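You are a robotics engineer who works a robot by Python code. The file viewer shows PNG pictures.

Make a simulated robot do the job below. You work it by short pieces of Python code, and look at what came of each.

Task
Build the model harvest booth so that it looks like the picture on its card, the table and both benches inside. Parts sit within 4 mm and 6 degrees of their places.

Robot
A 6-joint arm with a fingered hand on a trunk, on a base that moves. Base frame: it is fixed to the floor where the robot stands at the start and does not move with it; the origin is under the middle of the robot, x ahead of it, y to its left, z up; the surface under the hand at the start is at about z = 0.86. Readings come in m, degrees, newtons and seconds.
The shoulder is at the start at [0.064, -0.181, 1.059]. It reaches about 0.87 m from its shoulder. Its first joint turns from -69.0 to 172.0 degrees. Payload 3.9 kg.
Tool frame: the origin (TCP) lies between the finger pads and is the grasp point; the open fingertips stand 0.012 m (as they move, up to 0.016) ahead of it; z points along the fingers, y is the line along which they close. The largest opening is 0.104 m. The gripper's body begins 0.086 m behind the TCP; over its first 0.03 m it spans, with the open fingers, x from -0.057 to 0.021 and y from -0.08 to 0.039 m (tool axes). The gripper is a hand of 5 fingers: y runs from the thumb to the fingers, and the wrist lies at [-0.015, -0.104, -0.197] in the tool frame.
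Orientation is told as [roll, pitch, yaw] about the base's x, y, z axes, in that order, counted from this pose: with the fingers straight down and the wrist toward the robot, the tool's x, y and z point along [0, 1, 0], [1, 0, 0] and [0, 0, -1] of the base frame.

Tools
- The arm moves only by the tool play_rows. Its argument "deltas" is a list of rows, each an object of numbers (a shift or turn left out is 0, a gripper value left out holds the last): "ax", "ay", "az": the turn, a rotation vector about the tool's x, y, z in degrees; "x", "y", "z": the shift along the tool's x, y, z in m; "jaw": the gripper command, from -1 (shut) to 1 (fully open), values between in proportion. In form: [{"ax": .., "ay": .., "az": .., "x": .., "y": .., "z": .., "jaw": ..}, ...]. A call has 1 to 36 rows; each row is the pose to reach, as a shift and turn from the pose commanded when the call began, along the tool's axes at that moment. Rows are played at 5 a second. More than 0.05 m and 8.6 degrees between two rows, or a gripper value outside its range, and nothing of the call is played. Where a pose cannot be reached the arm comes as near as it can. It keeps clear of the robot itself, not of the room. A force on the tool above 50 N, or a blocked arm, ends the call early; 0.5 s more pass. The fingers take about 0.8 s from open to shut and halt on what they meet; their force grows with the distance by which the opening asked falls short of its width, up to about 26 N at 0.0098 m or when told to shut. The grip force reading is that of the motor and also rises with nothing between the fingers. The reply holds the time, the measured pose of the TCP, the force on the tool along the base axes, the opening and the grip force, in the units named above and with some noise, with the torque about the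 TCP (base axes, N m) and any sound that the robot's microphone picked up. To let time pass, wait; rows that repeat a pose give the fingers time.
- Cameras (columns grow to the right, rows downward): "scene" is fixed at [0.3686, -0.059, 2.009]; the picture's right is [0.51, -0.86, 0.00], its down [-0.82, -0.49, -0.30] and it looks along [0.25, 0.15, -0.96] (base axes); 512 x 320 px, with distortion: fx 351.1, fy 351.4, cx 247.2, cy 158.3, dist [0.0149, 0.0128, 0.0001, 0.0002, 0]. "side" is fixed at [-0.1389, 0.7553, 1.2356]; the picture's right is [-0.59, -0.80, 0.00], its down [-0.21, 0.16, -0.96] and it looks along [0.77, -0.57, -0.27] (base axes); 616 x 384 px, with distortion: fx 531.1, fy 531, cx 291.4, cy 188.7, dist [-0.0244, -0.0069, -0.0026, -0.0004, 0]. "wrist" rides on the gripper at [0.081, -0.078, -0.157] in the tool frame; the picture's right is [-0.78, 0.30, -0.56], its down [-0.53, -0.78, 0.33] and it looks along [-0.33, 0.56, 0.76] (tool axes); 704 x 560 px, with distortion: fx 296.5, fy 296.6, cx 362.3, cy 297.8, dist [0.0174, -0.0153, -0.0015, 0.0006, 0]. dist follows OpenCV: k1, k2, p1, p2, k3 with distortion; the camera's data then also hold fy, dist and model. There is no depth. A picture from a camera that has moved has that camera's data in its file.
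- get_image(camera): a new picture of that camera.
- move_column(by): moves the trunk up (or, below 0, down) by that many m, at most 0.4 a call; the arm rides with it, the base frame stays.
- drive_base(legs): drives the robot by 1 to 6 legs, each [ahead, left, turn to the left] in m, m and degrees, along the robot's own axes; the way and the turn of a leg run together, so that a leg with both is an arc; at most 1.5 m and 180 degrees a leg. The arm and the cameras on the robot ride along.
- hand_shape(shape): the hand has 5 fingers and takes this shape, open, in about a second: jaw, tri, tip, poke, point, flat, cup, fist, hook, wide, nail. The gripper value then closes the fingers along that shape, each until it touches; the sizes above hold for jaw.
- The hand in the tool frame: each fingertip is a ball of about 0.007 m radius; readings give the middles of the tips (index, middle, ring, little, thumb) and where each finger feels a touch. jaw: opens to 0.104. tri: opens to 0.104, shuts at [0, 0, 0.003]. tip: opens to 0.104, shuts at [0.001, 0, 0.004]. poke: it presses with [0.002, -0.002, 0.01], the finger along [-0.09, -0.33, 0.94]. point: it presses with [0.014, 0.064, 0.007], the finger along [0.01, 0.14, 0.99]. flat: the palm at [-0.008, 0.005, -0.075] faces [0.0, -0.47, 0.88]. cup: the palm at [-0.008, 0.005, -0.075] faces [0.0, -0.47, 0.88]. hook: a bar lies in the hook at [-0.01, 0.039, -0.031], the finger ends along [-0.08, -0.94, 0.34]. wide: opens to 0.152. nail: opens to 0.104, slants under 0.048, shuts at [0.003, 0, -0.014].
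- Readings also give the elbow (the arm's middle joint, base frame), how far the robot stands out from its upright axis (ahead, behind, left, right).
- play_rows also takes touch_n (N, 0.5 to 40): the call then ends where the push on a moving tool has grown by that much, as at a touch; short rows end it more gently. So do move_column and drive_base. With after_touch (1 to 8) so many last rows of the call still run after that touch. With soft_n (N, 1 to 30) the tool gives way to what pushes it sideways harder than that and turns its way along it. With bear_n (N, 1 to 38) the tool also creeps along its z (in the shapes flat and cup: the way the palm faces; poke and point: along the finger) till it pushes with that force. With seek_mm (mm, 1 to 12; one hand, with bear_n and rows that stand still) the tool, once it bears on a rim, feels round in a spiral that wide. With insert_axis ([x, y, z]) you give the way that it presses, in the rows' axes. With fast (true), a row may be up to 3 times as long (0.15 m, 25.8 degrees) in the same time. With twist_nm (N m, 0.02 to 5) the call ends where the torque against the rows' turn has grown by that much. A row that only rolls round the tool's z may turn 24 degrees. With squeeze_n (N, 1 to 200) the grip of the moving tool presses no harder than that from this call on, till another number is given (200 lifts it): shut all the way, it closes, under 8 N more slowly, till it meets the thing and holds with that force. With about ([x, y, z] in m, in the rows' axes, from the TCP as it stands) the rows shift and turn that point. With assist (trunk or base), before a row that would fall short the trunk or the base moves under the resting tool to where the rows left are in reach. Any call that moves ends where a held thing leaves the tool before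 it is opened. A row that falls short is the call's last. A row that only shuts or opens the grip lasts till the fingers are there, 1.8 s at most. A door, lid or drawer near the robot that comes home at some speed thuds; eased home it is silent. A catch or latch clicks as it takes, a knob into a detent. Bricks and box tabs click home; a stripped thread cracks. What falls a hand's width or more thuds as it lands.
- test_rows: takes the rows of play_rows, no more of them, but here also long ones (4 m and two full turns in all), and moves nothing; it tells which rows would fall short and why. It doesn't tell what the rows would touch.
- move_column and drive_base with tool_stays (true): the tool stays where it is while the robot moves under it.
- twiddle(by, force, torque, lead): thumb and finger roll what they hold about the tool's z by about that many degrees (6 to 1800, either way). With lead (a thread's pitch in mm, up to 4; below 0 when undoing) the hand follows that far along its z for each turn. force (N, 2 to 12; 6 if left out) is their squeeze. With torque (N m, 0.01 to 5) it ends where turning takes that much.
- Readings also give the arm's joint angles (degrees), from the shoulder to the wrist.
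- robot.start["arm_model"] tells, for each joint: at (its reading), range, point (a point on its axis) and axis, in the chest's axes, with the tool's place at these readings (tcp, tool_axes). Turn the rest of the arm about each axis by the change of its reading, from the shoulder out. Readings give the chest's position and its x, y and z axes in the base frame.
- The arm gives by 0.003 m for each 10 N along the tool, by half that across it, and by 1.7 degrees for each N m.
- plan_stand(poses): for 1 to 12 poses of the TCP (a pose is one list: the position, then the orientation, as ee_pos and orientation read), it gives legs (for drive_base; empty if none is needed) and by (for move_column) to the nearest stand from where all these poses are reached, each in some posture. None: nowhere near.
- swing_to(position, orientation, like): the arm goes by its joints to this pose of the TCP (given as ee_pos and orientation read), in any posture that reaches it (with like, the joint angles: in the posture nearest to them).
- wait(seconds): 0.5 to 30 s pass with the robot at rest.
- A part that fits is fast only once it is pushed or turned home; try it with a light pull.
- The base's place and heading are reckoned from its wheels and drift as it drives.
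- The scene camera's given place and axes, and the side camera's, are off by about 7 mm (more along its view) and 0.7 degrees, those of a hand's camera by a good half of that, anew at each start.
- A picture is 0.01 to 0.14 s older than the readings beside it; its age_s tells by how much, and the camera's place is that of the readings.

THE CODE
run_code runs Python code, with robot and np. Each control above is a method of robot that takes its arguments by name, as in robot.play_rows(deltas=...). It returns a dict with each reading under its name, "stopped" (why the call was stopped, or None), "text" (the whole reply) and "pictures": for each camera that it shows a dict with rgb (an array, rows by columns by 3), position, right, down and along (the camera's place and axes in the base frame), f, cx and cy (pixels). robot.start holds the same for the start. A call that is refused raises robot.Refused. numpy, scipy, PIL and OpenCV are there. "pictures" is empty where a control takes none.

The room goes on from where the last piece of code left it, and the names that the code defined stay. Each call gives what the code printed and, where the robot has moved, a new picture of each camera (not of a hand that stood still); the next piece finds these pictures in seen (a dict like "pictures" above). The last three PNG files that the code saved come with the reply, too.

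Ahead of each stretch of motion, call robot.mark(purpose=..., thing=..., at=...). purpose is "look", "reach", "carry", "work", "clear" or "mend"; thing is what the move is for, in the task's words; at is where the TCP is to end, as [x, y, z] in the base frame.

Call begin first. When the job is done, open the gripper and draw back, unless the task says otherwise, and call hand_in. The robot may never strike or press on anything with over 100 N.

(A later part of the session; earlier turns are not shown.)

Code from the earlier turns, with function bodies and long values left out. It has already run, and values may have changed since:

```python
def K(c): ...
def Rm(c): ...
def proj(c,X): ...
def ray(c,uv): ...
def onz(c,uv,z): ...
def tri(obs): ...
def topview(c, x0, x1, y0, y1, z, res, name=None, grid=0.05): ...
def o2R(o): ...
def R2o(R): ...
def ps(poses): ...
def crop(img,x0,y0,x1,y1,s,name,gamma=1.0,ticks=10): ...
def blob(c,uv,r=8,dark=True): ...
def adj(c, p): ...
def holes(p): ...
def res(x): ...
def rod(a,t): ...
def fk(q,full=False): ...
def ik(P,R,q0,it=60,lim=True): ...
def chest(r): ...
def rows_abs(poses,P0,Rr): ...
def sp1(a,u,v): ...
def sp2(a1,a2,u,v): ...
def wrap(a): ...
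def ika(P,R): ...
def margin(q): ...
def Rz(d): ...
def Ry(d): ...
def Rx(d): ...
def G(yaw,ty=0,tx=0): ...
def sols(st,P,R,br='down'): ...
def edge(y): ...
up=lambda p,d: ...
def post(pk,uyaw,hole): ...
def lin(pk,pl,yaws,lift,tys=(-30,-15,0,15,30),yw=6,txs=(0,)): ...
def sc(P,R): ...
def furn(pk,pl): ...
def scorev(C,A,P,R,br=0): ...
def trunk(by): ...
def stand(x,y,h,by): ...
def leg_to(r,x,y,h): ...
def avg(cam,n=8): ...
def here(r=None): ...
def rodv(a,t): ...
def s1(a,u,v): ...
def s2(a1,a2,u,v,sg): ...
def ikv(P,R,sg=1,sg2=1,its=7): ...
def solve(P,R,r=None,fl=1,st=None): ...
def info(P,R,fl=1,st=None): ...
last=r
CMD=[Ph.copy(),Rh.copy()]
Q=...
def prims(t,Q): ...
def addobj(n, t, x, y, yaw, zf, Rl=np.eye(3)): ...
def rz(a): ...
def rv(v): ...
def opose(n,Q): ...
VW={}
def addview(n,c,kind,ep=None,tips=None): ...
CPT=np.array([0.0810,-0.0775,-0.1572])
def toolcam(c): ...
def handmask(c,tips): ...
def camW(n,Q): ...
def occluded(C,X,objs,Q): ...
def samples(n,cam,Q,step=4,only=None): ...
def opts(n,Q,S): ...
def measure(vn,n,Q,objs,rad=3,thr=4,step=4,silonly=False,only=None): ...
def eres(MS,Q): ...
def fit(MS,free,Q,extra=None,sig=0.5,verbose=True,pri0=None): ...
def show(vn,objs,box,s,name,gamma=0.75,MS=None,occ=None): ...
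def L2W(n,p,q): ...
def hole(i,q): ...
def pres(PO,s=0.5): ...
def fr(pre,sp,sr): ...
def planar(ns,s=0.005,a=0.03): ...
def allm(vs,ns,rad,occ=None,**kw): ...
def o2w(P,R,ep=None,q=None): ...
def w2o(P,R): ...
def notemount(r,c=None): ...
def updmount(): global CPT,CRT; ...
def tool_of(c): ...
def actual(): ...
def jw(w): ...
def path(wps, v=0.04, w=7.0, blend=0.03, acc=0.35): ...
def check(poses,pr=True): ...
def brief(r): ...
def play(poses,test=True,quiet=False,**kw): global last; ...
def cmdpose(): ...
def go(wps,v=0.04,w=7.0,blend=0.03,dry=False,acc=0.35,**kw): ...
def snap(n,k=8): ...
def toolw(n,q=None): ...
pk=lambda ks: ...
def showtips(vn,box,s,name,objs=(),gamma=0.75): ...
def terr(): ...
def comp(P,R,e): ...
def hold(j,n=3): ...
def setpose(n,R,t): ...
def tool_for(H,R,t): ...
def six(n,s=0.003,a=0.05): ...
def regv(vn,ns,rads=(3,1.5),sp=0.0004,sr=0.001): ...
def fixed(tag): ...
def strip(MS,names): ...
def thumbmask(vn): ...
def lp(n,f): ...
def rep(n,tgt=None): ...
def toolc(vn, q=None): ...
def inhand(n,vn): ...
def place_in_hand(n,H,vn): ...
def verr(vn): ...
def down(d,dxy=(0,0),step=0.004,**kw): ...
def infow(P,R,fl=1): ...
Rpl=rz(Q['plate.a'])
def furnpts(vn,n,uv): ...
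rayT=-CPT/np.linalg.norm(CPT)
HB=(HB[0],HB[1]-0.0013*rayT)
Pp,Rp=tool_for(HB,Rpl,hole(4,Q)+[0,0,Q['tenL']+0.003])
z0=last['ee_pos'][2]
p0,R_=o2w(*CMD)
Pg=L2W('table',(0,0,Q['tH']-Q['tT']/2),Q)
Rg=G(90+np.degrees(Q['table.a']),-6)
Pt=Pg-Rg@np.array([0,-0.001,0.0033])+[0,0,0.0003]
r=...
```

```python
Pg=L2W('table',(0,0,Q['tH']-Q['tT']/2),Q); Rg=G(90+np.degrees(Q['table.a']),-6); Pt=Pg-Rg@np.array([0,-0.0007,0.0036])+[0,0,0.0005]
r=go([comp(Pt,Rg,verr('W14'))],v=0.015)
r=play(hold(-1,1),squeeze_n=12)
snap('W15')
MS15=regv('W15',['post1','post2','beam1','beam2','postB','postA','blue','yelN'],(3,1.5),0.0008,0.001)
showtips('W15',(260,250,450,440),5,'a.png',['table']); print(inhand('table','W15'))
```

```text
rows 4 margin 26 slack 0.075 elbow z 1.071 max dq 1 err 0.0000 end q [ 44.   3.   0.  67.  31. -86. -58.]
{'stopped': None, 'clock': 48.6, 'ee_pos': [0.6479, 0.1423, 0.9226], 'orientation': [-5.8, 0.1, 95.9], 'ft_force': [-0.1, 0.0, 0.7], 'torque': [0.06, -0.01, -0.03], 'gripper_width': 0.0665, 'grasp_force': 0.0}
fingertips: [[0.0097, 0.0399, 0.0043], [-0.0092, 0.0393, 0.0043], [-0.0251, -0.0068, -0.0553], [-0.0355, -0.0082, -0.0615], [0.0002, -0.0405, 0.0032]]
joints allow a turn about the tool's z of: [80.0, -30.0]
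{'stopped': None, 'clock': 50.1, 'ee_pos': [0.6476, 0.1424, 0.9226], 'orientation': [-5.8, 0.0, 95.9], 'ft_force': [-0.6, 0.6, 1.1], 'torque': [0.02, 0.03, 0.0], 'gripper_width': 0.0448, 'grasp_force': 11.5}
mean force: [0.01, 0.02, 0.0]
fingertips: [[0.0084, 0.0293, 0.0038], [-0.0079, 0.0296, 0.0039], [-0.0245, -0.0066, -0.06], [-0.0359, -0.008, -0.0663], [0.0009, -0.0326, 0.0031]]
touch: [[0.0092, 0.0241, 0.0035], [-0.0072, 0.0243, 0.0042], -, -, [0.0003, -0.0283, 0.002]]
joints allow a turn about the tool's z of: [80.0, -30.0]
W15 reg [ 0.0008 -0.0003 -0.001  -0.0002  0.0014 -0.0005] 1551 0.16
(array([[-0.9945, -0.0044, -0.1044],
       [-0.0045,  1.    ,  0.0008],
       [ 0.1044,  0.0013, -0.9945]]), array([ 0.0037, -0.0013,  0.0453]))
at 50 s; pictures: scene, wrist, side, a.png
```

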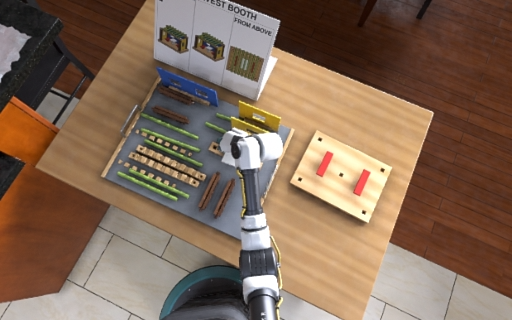

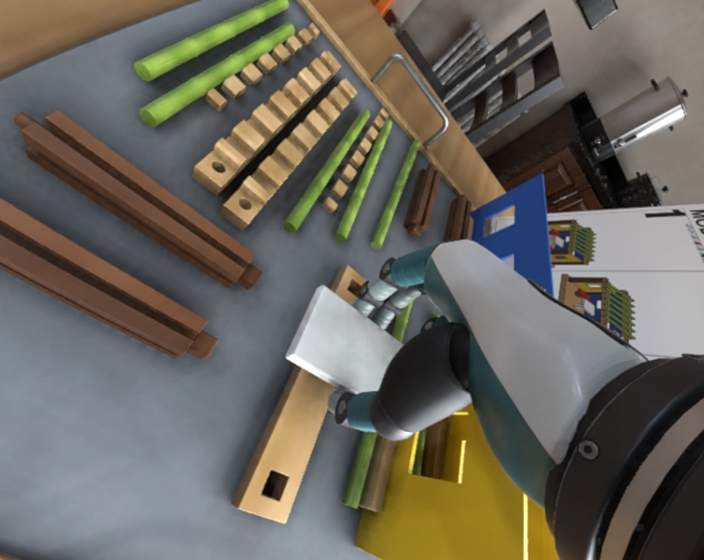

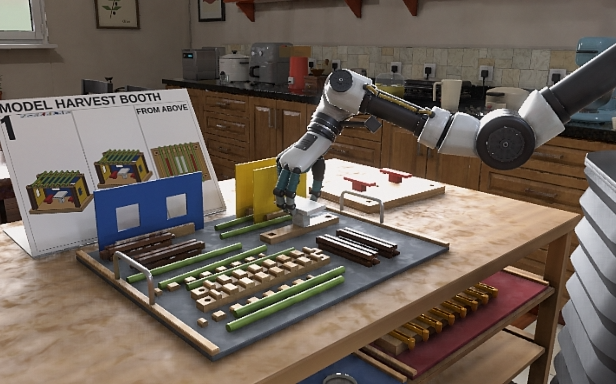

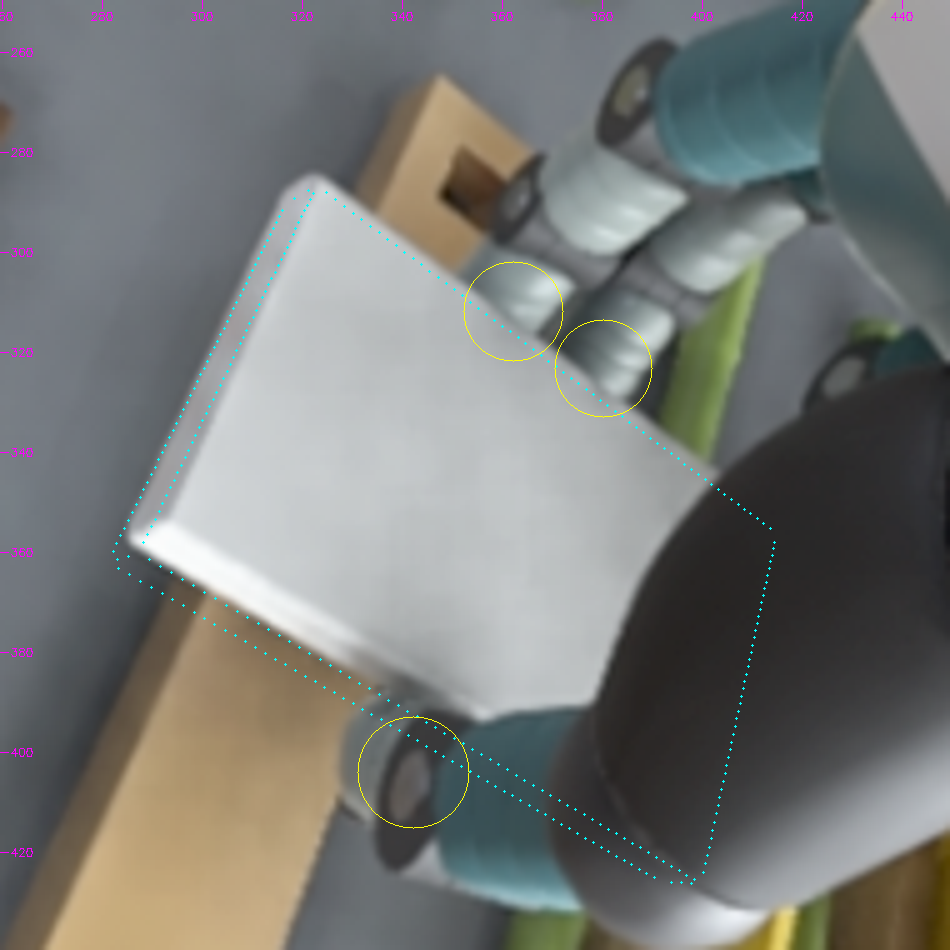

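```python
def lift_then(d,wps,v0=0.008,v=0.035,**kw):
    p0,R_=o2w(*CMD); ps_=path([(*w2o(p0+[0,0,d],R_),None)],v=v0)[:-1]
    sv=[CMD[0].copy(),CMD[1].copy()]; CMD[0],CMD[1]=ps_[-1][0],ps_[-1][1]
    try: ps_+=go(wps,v=v,dry=True,**kw)
    finally: CMD[0],CMD[1]=sv
    return ps_
HB=inhand('table','W15'); HB=(Rx(-3.5)@HB[0],Rx(-3.5)@HB[1]); print(HB)
Pp,Rp=tool_for(HB,Rpl,hole(5,Q)); p0,R0_=o2w(*CMD)
robot.mark(purpose="carry",thing="table",at=w2o(Pp,Rp)[0].tolist())
r=play(lift_then(0.016,[(p0+[0,0,0.075],R0_),(np.array([0.67,-0.02,1.0]),R0_),(Pp+[0,0,0.075],Rp),(Pp+[0,0,0.02],Rp)]))
snap('W16'); fixed('16'); VW['W16']['mask']=thumbmask('W16'); place_in_hand('table',HB,'W16')
MS16=regv('W16',['plate','yelN','yelF'],(3,1.5),0.0008,0.001); place_in_hand('table',HB,'W16'); rep('table')
showtips('W16',(270,270,420,420),7,'a.png',['table','plate','benchR','benchL']); show('D16',['table','benchL','benchR','plate'],(335,140,415,200),12,'b.png')
```

```text
(array([[-0.9945, -0.0044, -0.1044],
       [ 0.0019,  0.9982, -0.0599],
       [ 0.1045, -0.0597, -0.9927]]), array([0.0037, 0.0015, 0.0453]))
rows 16 margin 15 slack 0.042 elbow z 1.065 max dq 8 err 0.0000 end q [ 45.  42.   0.  53.  61. -90. -77.]
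{'stopped': None, 'clock': 54.4, 'ee_pos': [0.7693, -0.1989, 0.9414], 'orientation': [-5.8, 3.4, 91.3], 'ft_force': [-0.5, 0.5, -0.5], 'torque': [0.0, 0.02, -0.03], 'gripper_width': 0.0442, 'grasp_force': 12.1}
fingertips: [[0.0084, 0.0293, 0.0038], [-0.0092, 0.0287, 0.004], [-0.0259, -0.0044, -0.0662], [-0.0372, -0.0061, -0.0697], [0.0009, -0.0326, 0.0031]]
touch: [[0.0097, 0.0239, 0.0032], [-0.0093, 0.0239, 0.0034], -, -, [0.0003, -0.0274, 0.001]]
joints allow a turn about the tool's z of: [190.0, -10.0]
W16 reg [ 0.0006 -0.     -0.0011  0.001   0.0003  0.0004] 360 0.16
table [ 0.7758 -0.1923  0.8959] [0.11 0.03 2.15]
at 54 s; pictures: scene, wrist, side, a.png, b.png
```

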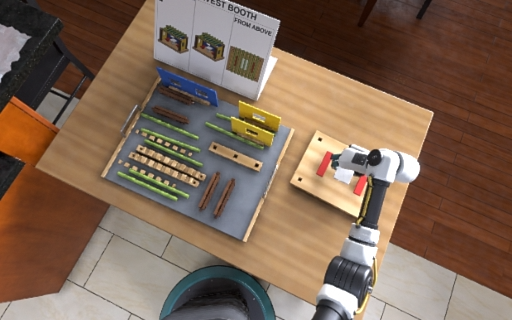

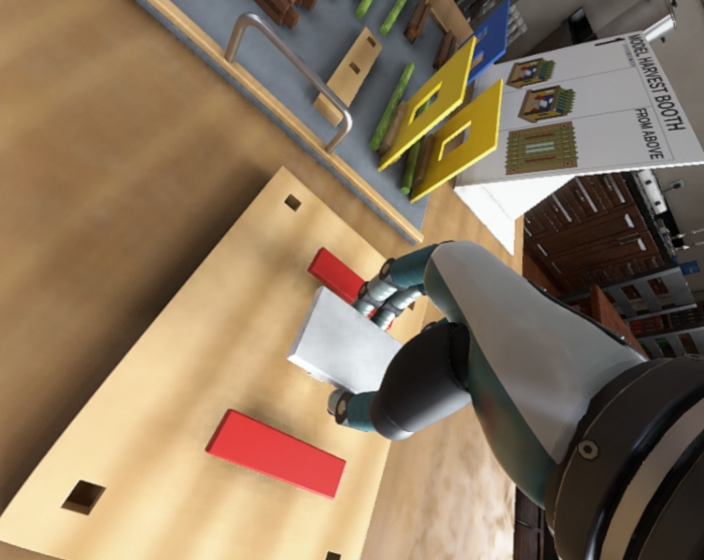

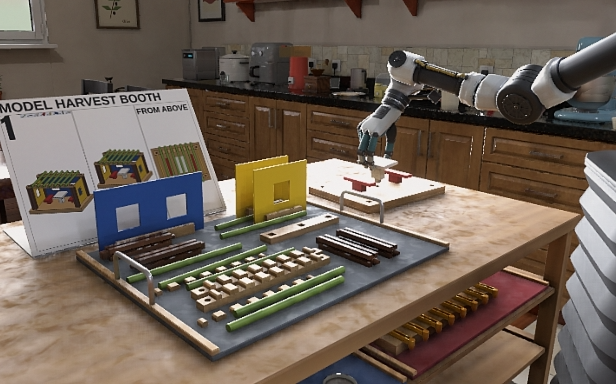

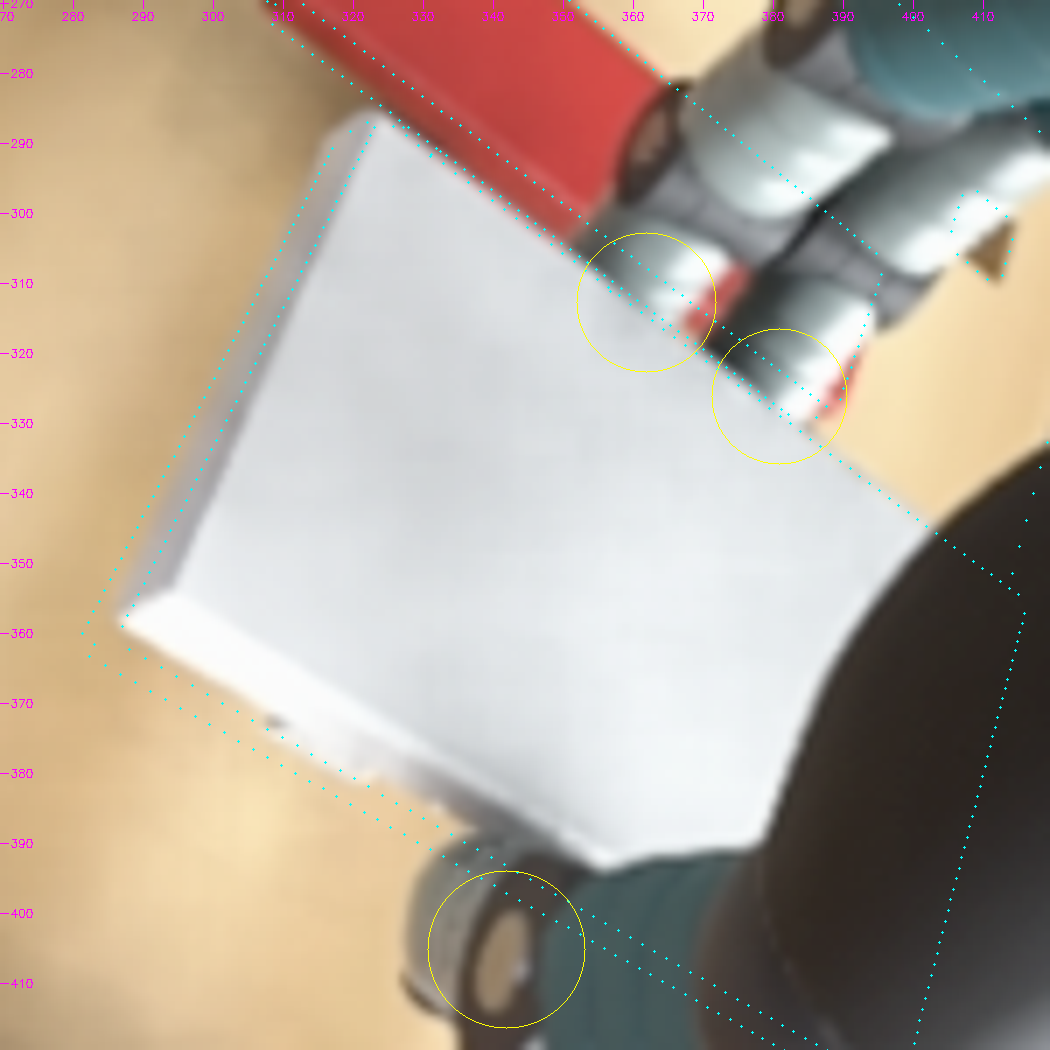

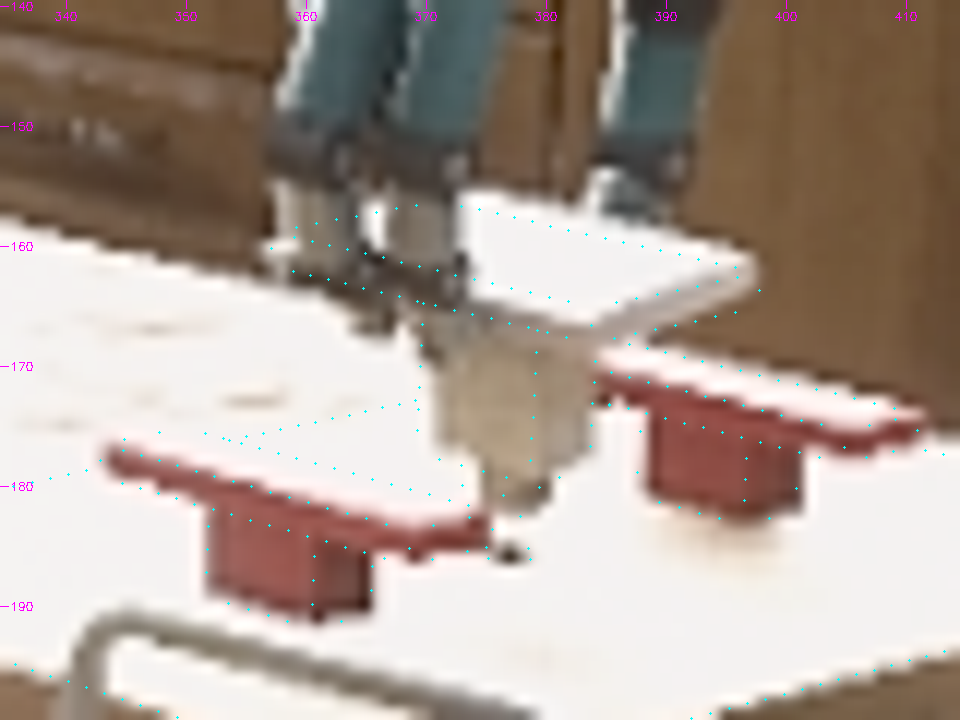

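```python
n='table'; PB=furnpts('W16',n,[(323.5,285.5),(317,289.5),(286,358.7),(294.5,353.8),None,(307.5,373.5),(320.5,381.5)])
fit([],six(n,0.005,0.2),Q,pres(PB,0.5)); rep(n)
for rad in (2,1.5):
    M_=allm(['W16'],[n],rad,step=2)+allm(['S16','D16'],[n],1.2,step=1.5,silonly=True)
    for m in M_:
        if m['v']!='W16': m['w']*=0.5
    sd=fit(M_,six(n),Q,pres(PB,0.5)); rep(n)
HB=inhand(n,'W16'); print(HB,hole(5,Q),L2W(n,(0,0,-Q['tenL']),Q)); print('top mid in tool',HB[0]@[0,0,Q['tH']-Q['tT']/2]+HB[1],sd)
showtips('W16',(270,270,420,420),7,'a.png',['table','plate','benchR','benchL']); show('D16',['table','benchL','benchR','plate'],(335,140,415,200),12,'b.png')
```

```text
n 0 med|e| None extra rms 1.23
table [ 0.7772 -0.196   0.8959] [-9.15 -0.16  1.87]
n 269 med|e| 0.514 extra rms 1.71
table [ 0.7764 -0.1966  0.8973] [-8.92 -0.35  1.98]
n 253 med|e| 0.292 extra rms 1.97
table [ 0.7764 -0.1966  0.8974] [-8.74 -0.61  1.79]
(array([[-0.9956,  0.0038, -0.0939],
       [-0.0051,  0.9955,  0.0943],
       [ 0.0938,  0.0944, -0.9911]]), array([ 0.0031, -0.0029,  0.0442])) [ 0.7729 -0.1924  0.8766] [ 0.7766 -0.1982  0.8869]
top mid in tool [-0.0008  0.001   0.0031] {'table.x': np.float64(0.0001924832344629776), 'table.y': np.float64(0.00015020223079104862), 'table.z': np.float64(0.00023726510709303828), 'table.a': np.float64(0.002125034937089568), 'table.rx': np.float64(0.0025480940120523976), 'table.ry': np.float64(0.003476761852560848)}
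at 54 s; pictures: a.png, b.png
```

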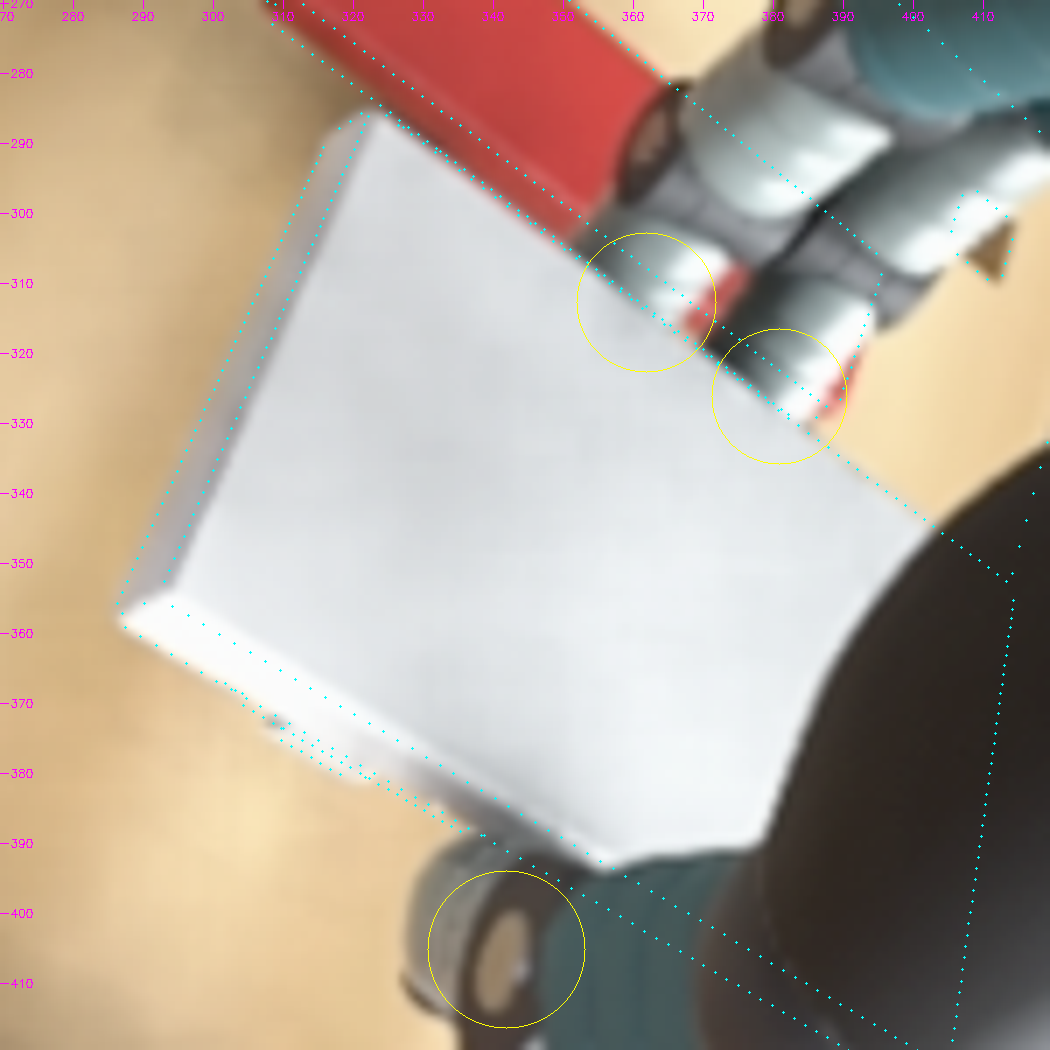

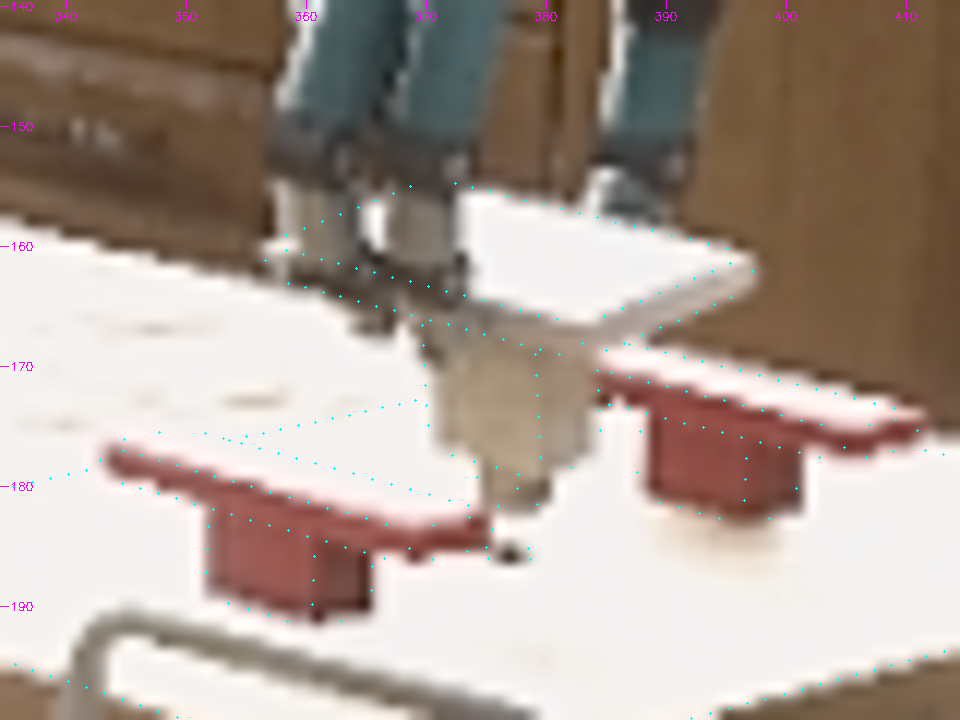

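```python
Pp,Rp=tool_for(HB,Rpl,hole(5,Q)+[0,0,Q['tenL']+0.003])
r=go([comp(Pp,Rp,verr('W16'))],v=0.01,w=4)
snap('W17'); fixed('17'); VW['W17']['mask']=thumbmask('W17'); place_in_hand('table',HB,'W17')
MS17=regv('W17',['plate','yelN','yelF'],(3,1.5),0.0008,0.001); place_in_hand('table',HB,'W17'); rep('table'); print(hole(5,Q))
showtips('W17',(270,270,420,420),7,'a.png',['table','plate','benchR','benchL']); show('D17',['table','benchL','benchR','plate'],(345,145,405,200),16,'b.png')
```

```text
rows 5 margin 25 slack 0.033 elbow z 1.133 max dq 4 err 0.0000 end q [ 44.  44.   0.  48.  72. -88. -82.]
{'stopped': None, 'clock': 55.8, 'ee_pos': [0.7663, -0.2027, 0.9352], 'orientation': [-5.3, -5.3, 91.3], 'ft_force': [0.0, 0.4, -0.8], 'torque': [0.02, 0.03, 0.01], 'gripper_width': 0.0442, 'grasp_force': 11.8}
fingertips: [[0.0084, 0.0293, 0.0038], [-0.0092, 0.0287, 0.004], [-0.0259, -0.0044, -0.0662], [-0.0372, -0.0061, -0.0697], [0.0009, -0.0326, 0.0031]]
touch: [[0.0087, 0.0248, 0.0031], [-0.009, 0.0243, 0.004], -, -, [0.0003, -0.0287, 0.0007]]
joints allow a turn about the tool's z of: [200.0, 0.0]
W17 reg [ 0.0011 -0.0007 -0.0003  0.0017 -0.0004 -0.0001] 324 0.17
table [ 0.7731 -0.1922  0.8896] [-0.13  0.03  1.78]
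[ 0.7729 -0.1924  0.8766]
at 56 s; pictures: scene, wrist, side, a.png, b.png
```

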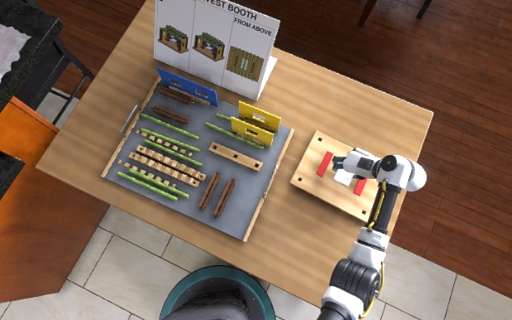

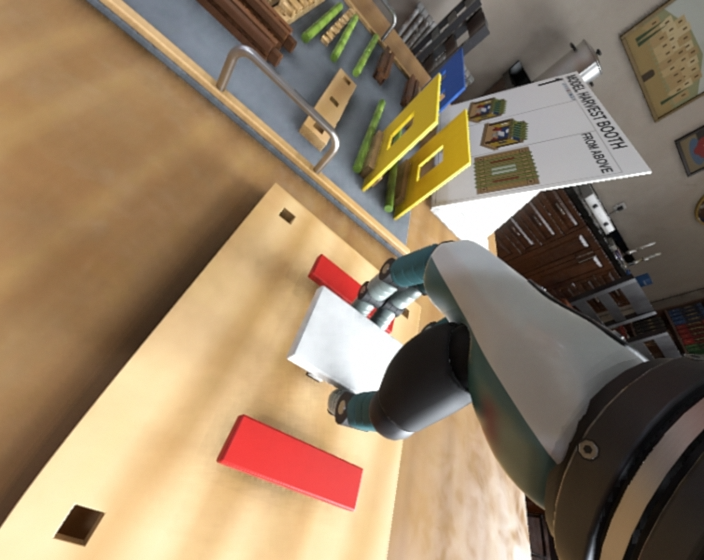

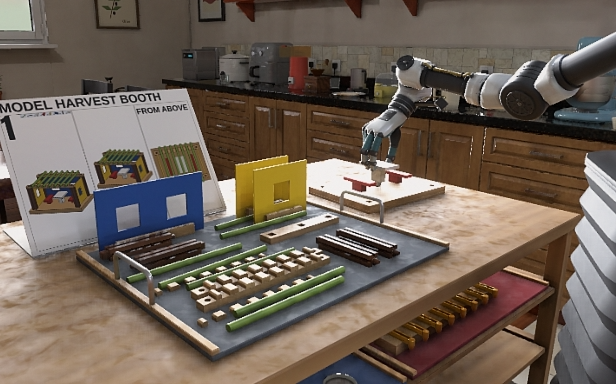

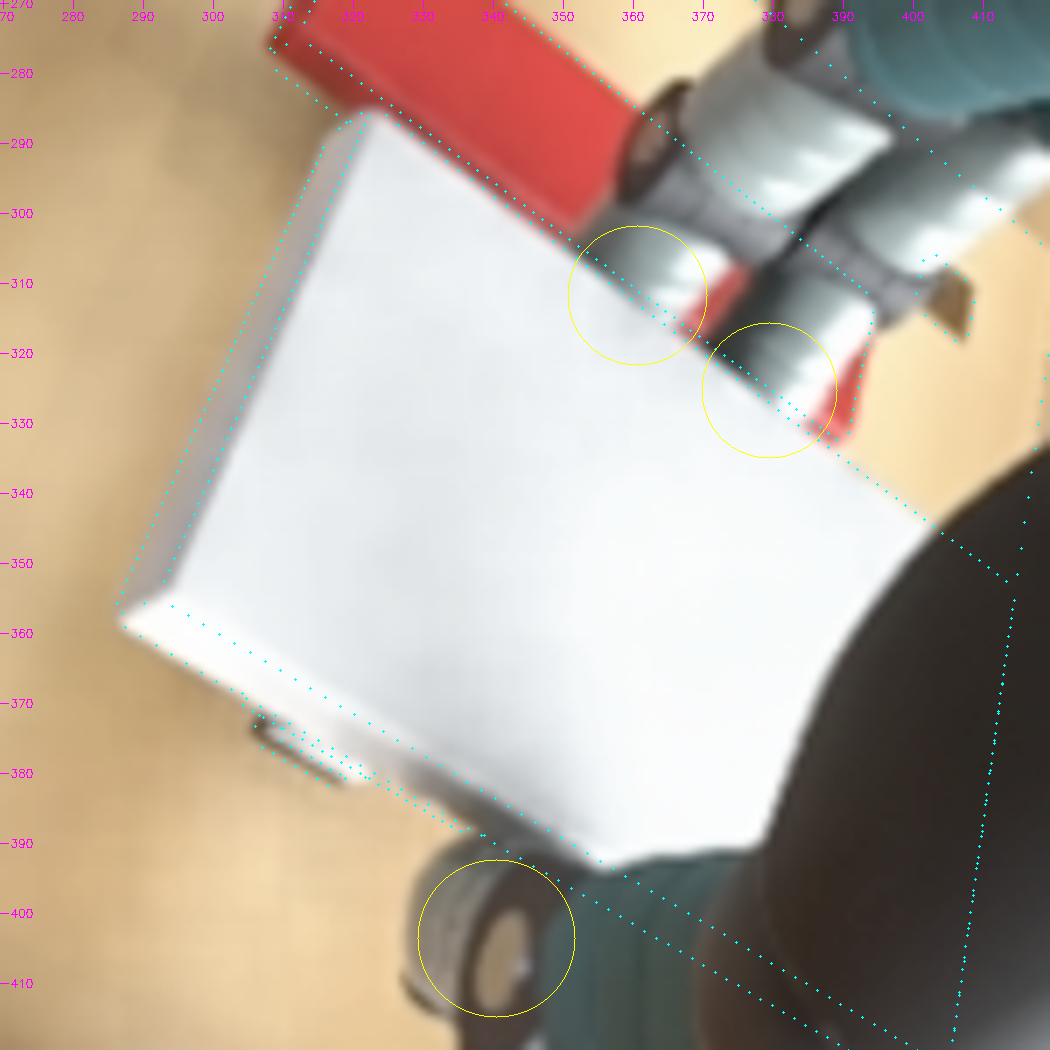

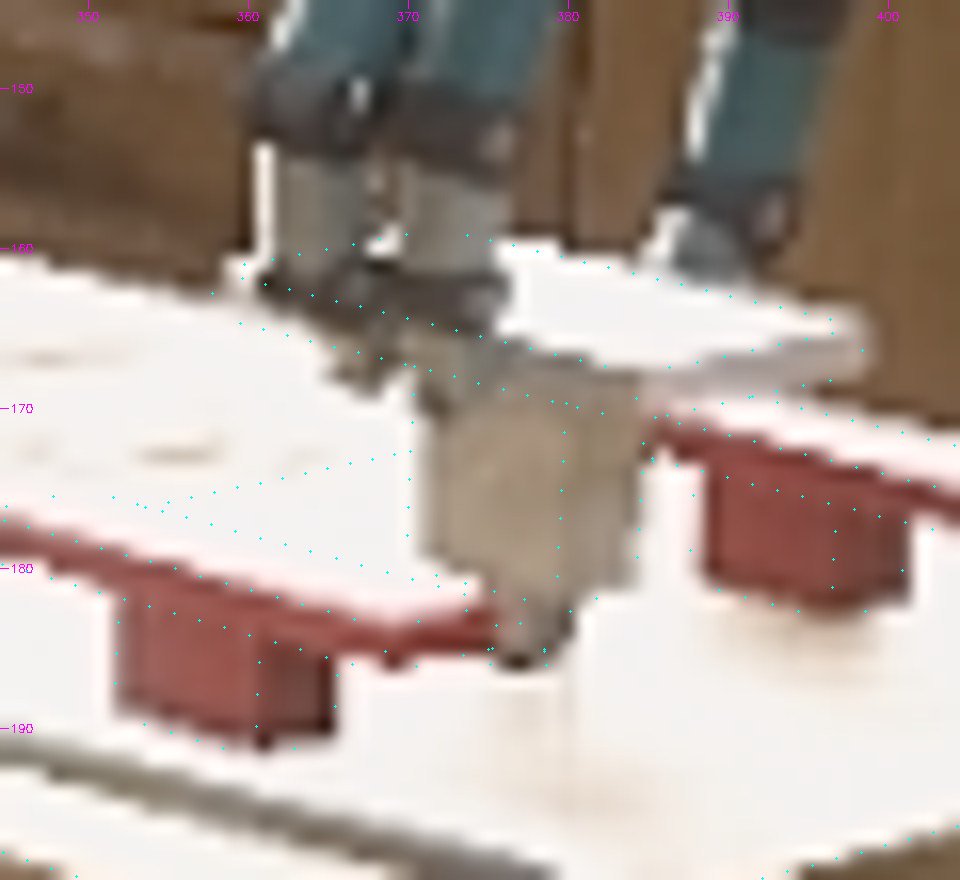

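```python
z0=last['ee_pos'][2]
r=down(0.0155,(0.0001,0.0004),step=0.003,touch_n=5)
print(z0-r['ee_pos'][2])
snap('W18'); VW['W18']['mask']=thumbmask('W18'); place_in_hand('table',HB,'W18')
MS18=regv('W18',['plate','yelN','yelF'],(3,1.5),0.0008,0.001); place_in_hand('table',HB,'W18')
for rad in (3,2,1.5):
    M_=allm(['W18'],['table'],rad,step=2,only=(0,)); fit(M_,six('table',0.001,0.02),Q)
rep('table'); print(hole(5,Q)); fixed('18')
showtips('W18',(270,270,420,420),6,'a.png',['table','plate','benchR','benchL']); show('D18',['table','benchL','benchR','plate'],(345,145,405,200),14,'b.png')
```

```text
{'stopped': None, 'clock': 57.6, 'ee_pos': [0.7666, -0.2016, 0.9206], 'orientation': [-5.5, -5.6, 91.4], 'ft_force': [-0.2, 0.6, 2.6], 'torque': [0.07, -0.01, 0.0], 'gripper_width': 0.0439, 'grasp_force': 11.6}
fingertips: [[0.0084, 0.0293, 0.0038], [-0.0092, 0.0287, 0.004], [-0.0259, -0.0044, -0.0662], [-0.0372, -0.0061, -0.0697], [0.0009, -0.0326, 0.0031]]
touch: [[0.0093, 0.0248, 0.004], [-0.0095, 0.0248, 0.0039], -, -, [0.0004, -0.028, -0.0004]]
joints allow a turn about the tool's z of: [200.0, 0.0]
0.014600000000000057
W18 reg [ 0.001  -0.0001 -0.0017  0.0011 -0.0006  0.0015] 335 0.2
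n 158 med|e| 0.269 extra rms None
n 156 med|e| 0.236 extra rms None
n 148 med|e| 0.206 extra rms None
table [ 0.7727 -0.1914  0.8761] [0.22 0.82 2.01]
[ 0.7729 -0.1924  0.8766]
at 58 s; pictures: scene, wrist, side, a.png, b.png
```

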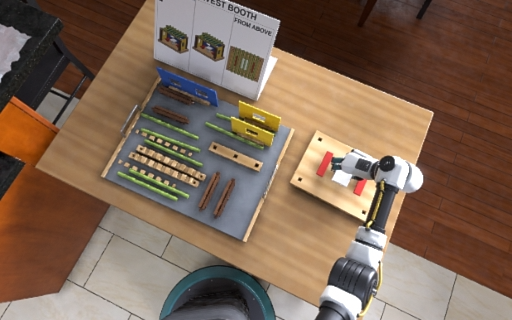

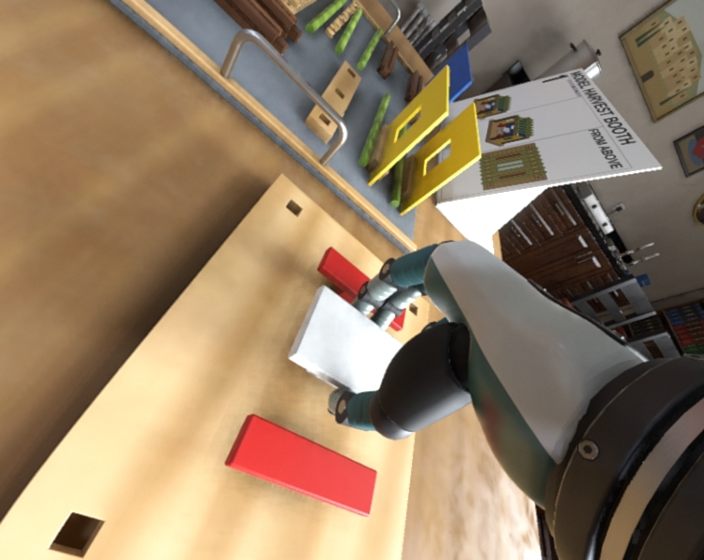

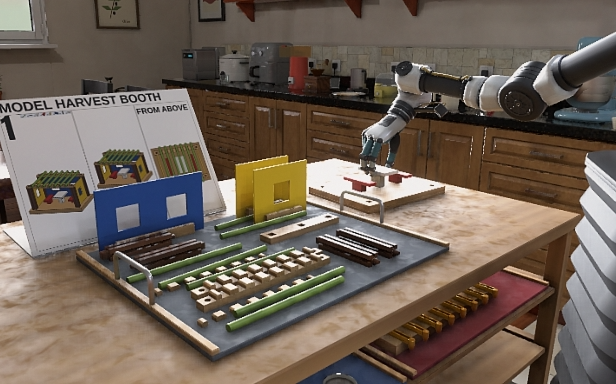

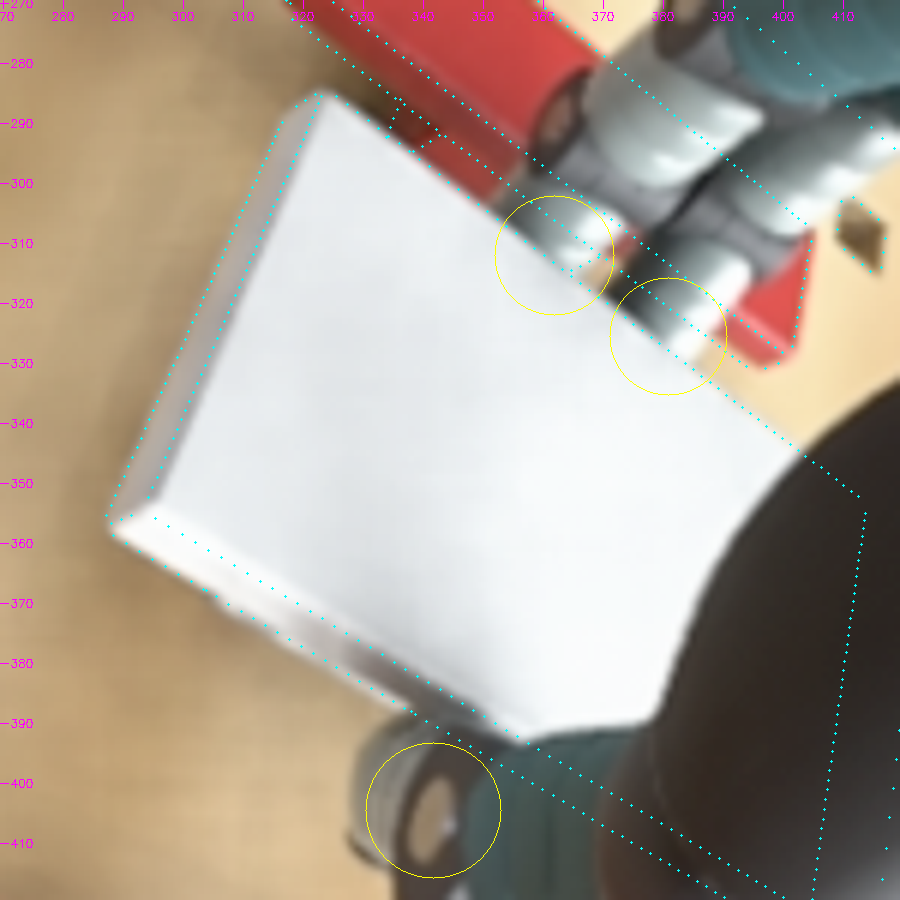

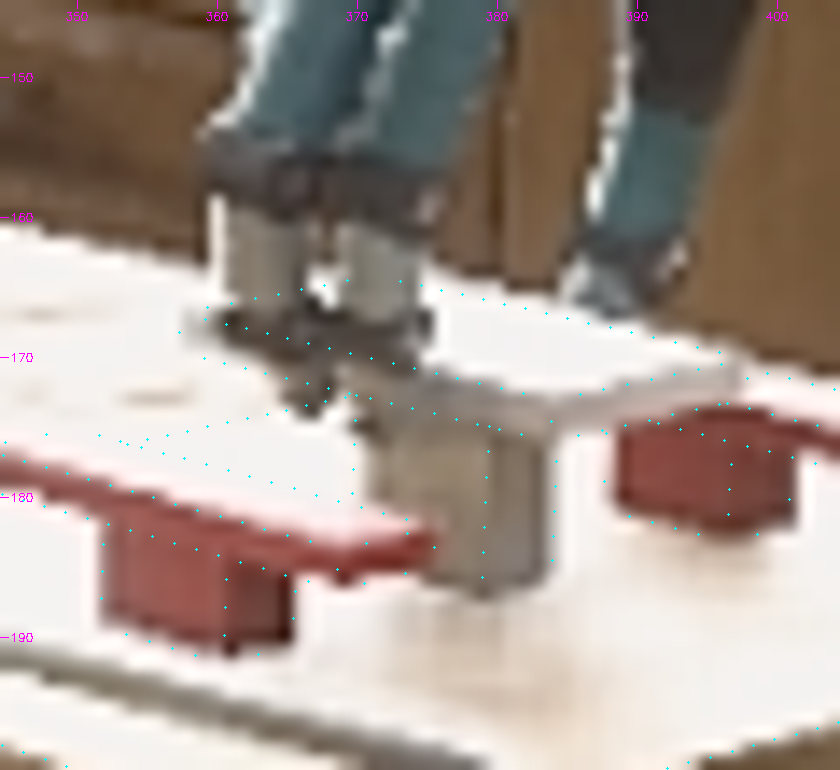

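```python
setpose('table',rz(Q['plate.a']),hole(5,Q))
def postgrasp(n,a,s=1,L=0.102,dz=0.0006):
    Ro,to=opose(n,Q); u=-Ro[:,2]; uy=np.degrees(np.arctan2(u[1],u[0])); Rg=G(uy+90*s,-a*s)
    Pg=to+Ro[:,2]*L; return Pg-Rg@np.array([0,0.0005,0.0035])+[0,0,dz],Rg
def postplace(n,Pg,Rg,hi,k):
    Ro,to=opose(n,Q); H=(Rg.T@Ro,Rg.T@(to-Pg)); return tool_for(H,rz(Q['plate.a']+k*np.pi/2),hole(hi,Q))
for n in('post2','post1'):
    Pg,Rg=postgrasp(n,17)
    for fl in(1,-1): print(n,'pick',fl,Pg,infow(Pg,Rg,fl))
for hi in(1,2):
    for k in range(4):
        Pp,Rp=postplace('post2',*postgrasp('post2',17),hi,k)
        for fl in(1,-1): print(hi,k,fl,Rp[:,2].round(1),infow(Pp,Rp,fl),'|',infow(Pp+[0,0,.05],Rp,fl))
```

```text
post2 pick 1 [0.4603 0.153  0.8798] q [ 11. -24.   0. 105.   1. -84. -67.] m -1 slack 0.203 elbow [ 0.15 -0.07  1.  ]
post2 pick -1 [0.4603 0.153  0.8798] q [  11.   -1.    0.  100. -157.   78.  117.] m 7 slack 0.182 elbow [ 0.23 -0.17  0.97]
post1 pick 1 [0.4661 0.0983 0.8798] q [  6. -17.   0. 113.   8. -88. -66.] m 6 slack 0.238 elbow [ 0.15 -0.12  0.98]
post1 pick -1 [0.4661 0.0983 0.8798] q [   7.    9.    0.  105. -148.   77.  119.] m 16 slack 0.203 elbow [ 0.24 -0.23  0.97]
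1 0 1 [-1.  -0.  -0.3] None | None
1 0 -1 [-1.  -0.  -0.3] None | None
1 1 1 [ 0.  -1.  -0.3] None | None
1 1 -1 [ 0.  -1.  -0.3] None | None
1 2 1 [ 1.   0.  -0.3] q [ 42.   8.   0.  34. -76. -65. 179.] m -7 slack 0.013 elbow [ 0.38 -0.12  1.07] | q [ 41.   8.   0.  45. -71. -68. 168.] m 3 slack 0.028 elbow [ 0.38 -0.13  1.06]
1 2 -1 [ 1.   0.  -0.3] q [ 39.  12.   0.  61. 118.  71. -26.] m 35 slack 0.059 elbow [ 0.38 -0.15  1.06] | q [ 39.  14.   0.  70. 122.  75. -34.] m 36 slack 0.082 elbow [ 0.39 -0.16  1.06]
1 3 1 [-0.   1.  -0.3] None | q [ 39.  42.   0.  52.  95. -46.  14.] m 49 slack 0.040 elbow [ 0.43 -0.3   1.12]
1 3 -1 [-0.   1.  -0.3] None | None
2 0 1 [-1.  -0.  -0.3] None | None
2 0 -1 [-1.  -0.  -0.3] None | None
2 1 1 [ 0.  -1.  -0.3] None | None
2 1 -1 [ 0.  -1.  -0.3] None | None
2 2 1 [ 1.   0.  -0.3] q [ 19.  31.   0.  59. -50. -57. 171.] m 1 slack 0.055 elbow [ 0.36 -0.3   1.03] | q [ 19.  34.   0.  68. -43. -62. 163.] m 9 slack 0.077 elbow [ 0.36 -0.31  1.04]
2 2 -1 [ 1.   0.  -0.3] q [ 18.  43.   0.  76. 149.  66. -24.] m 15 slack 0.099 elbow [ 0.38 -0.35  1.07] | q [ 18.  48.   0.  82. 155.  72. -28.] m 9 slack 0.119 elbow [ 0.38 -0.37  1.09]
2 3 1 [-0.   1.  -0.3] None | None
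2 3 -1 [-0.   1.  -0.3] None | None
at 58 s; pictures: none, as the robot has not moved
```

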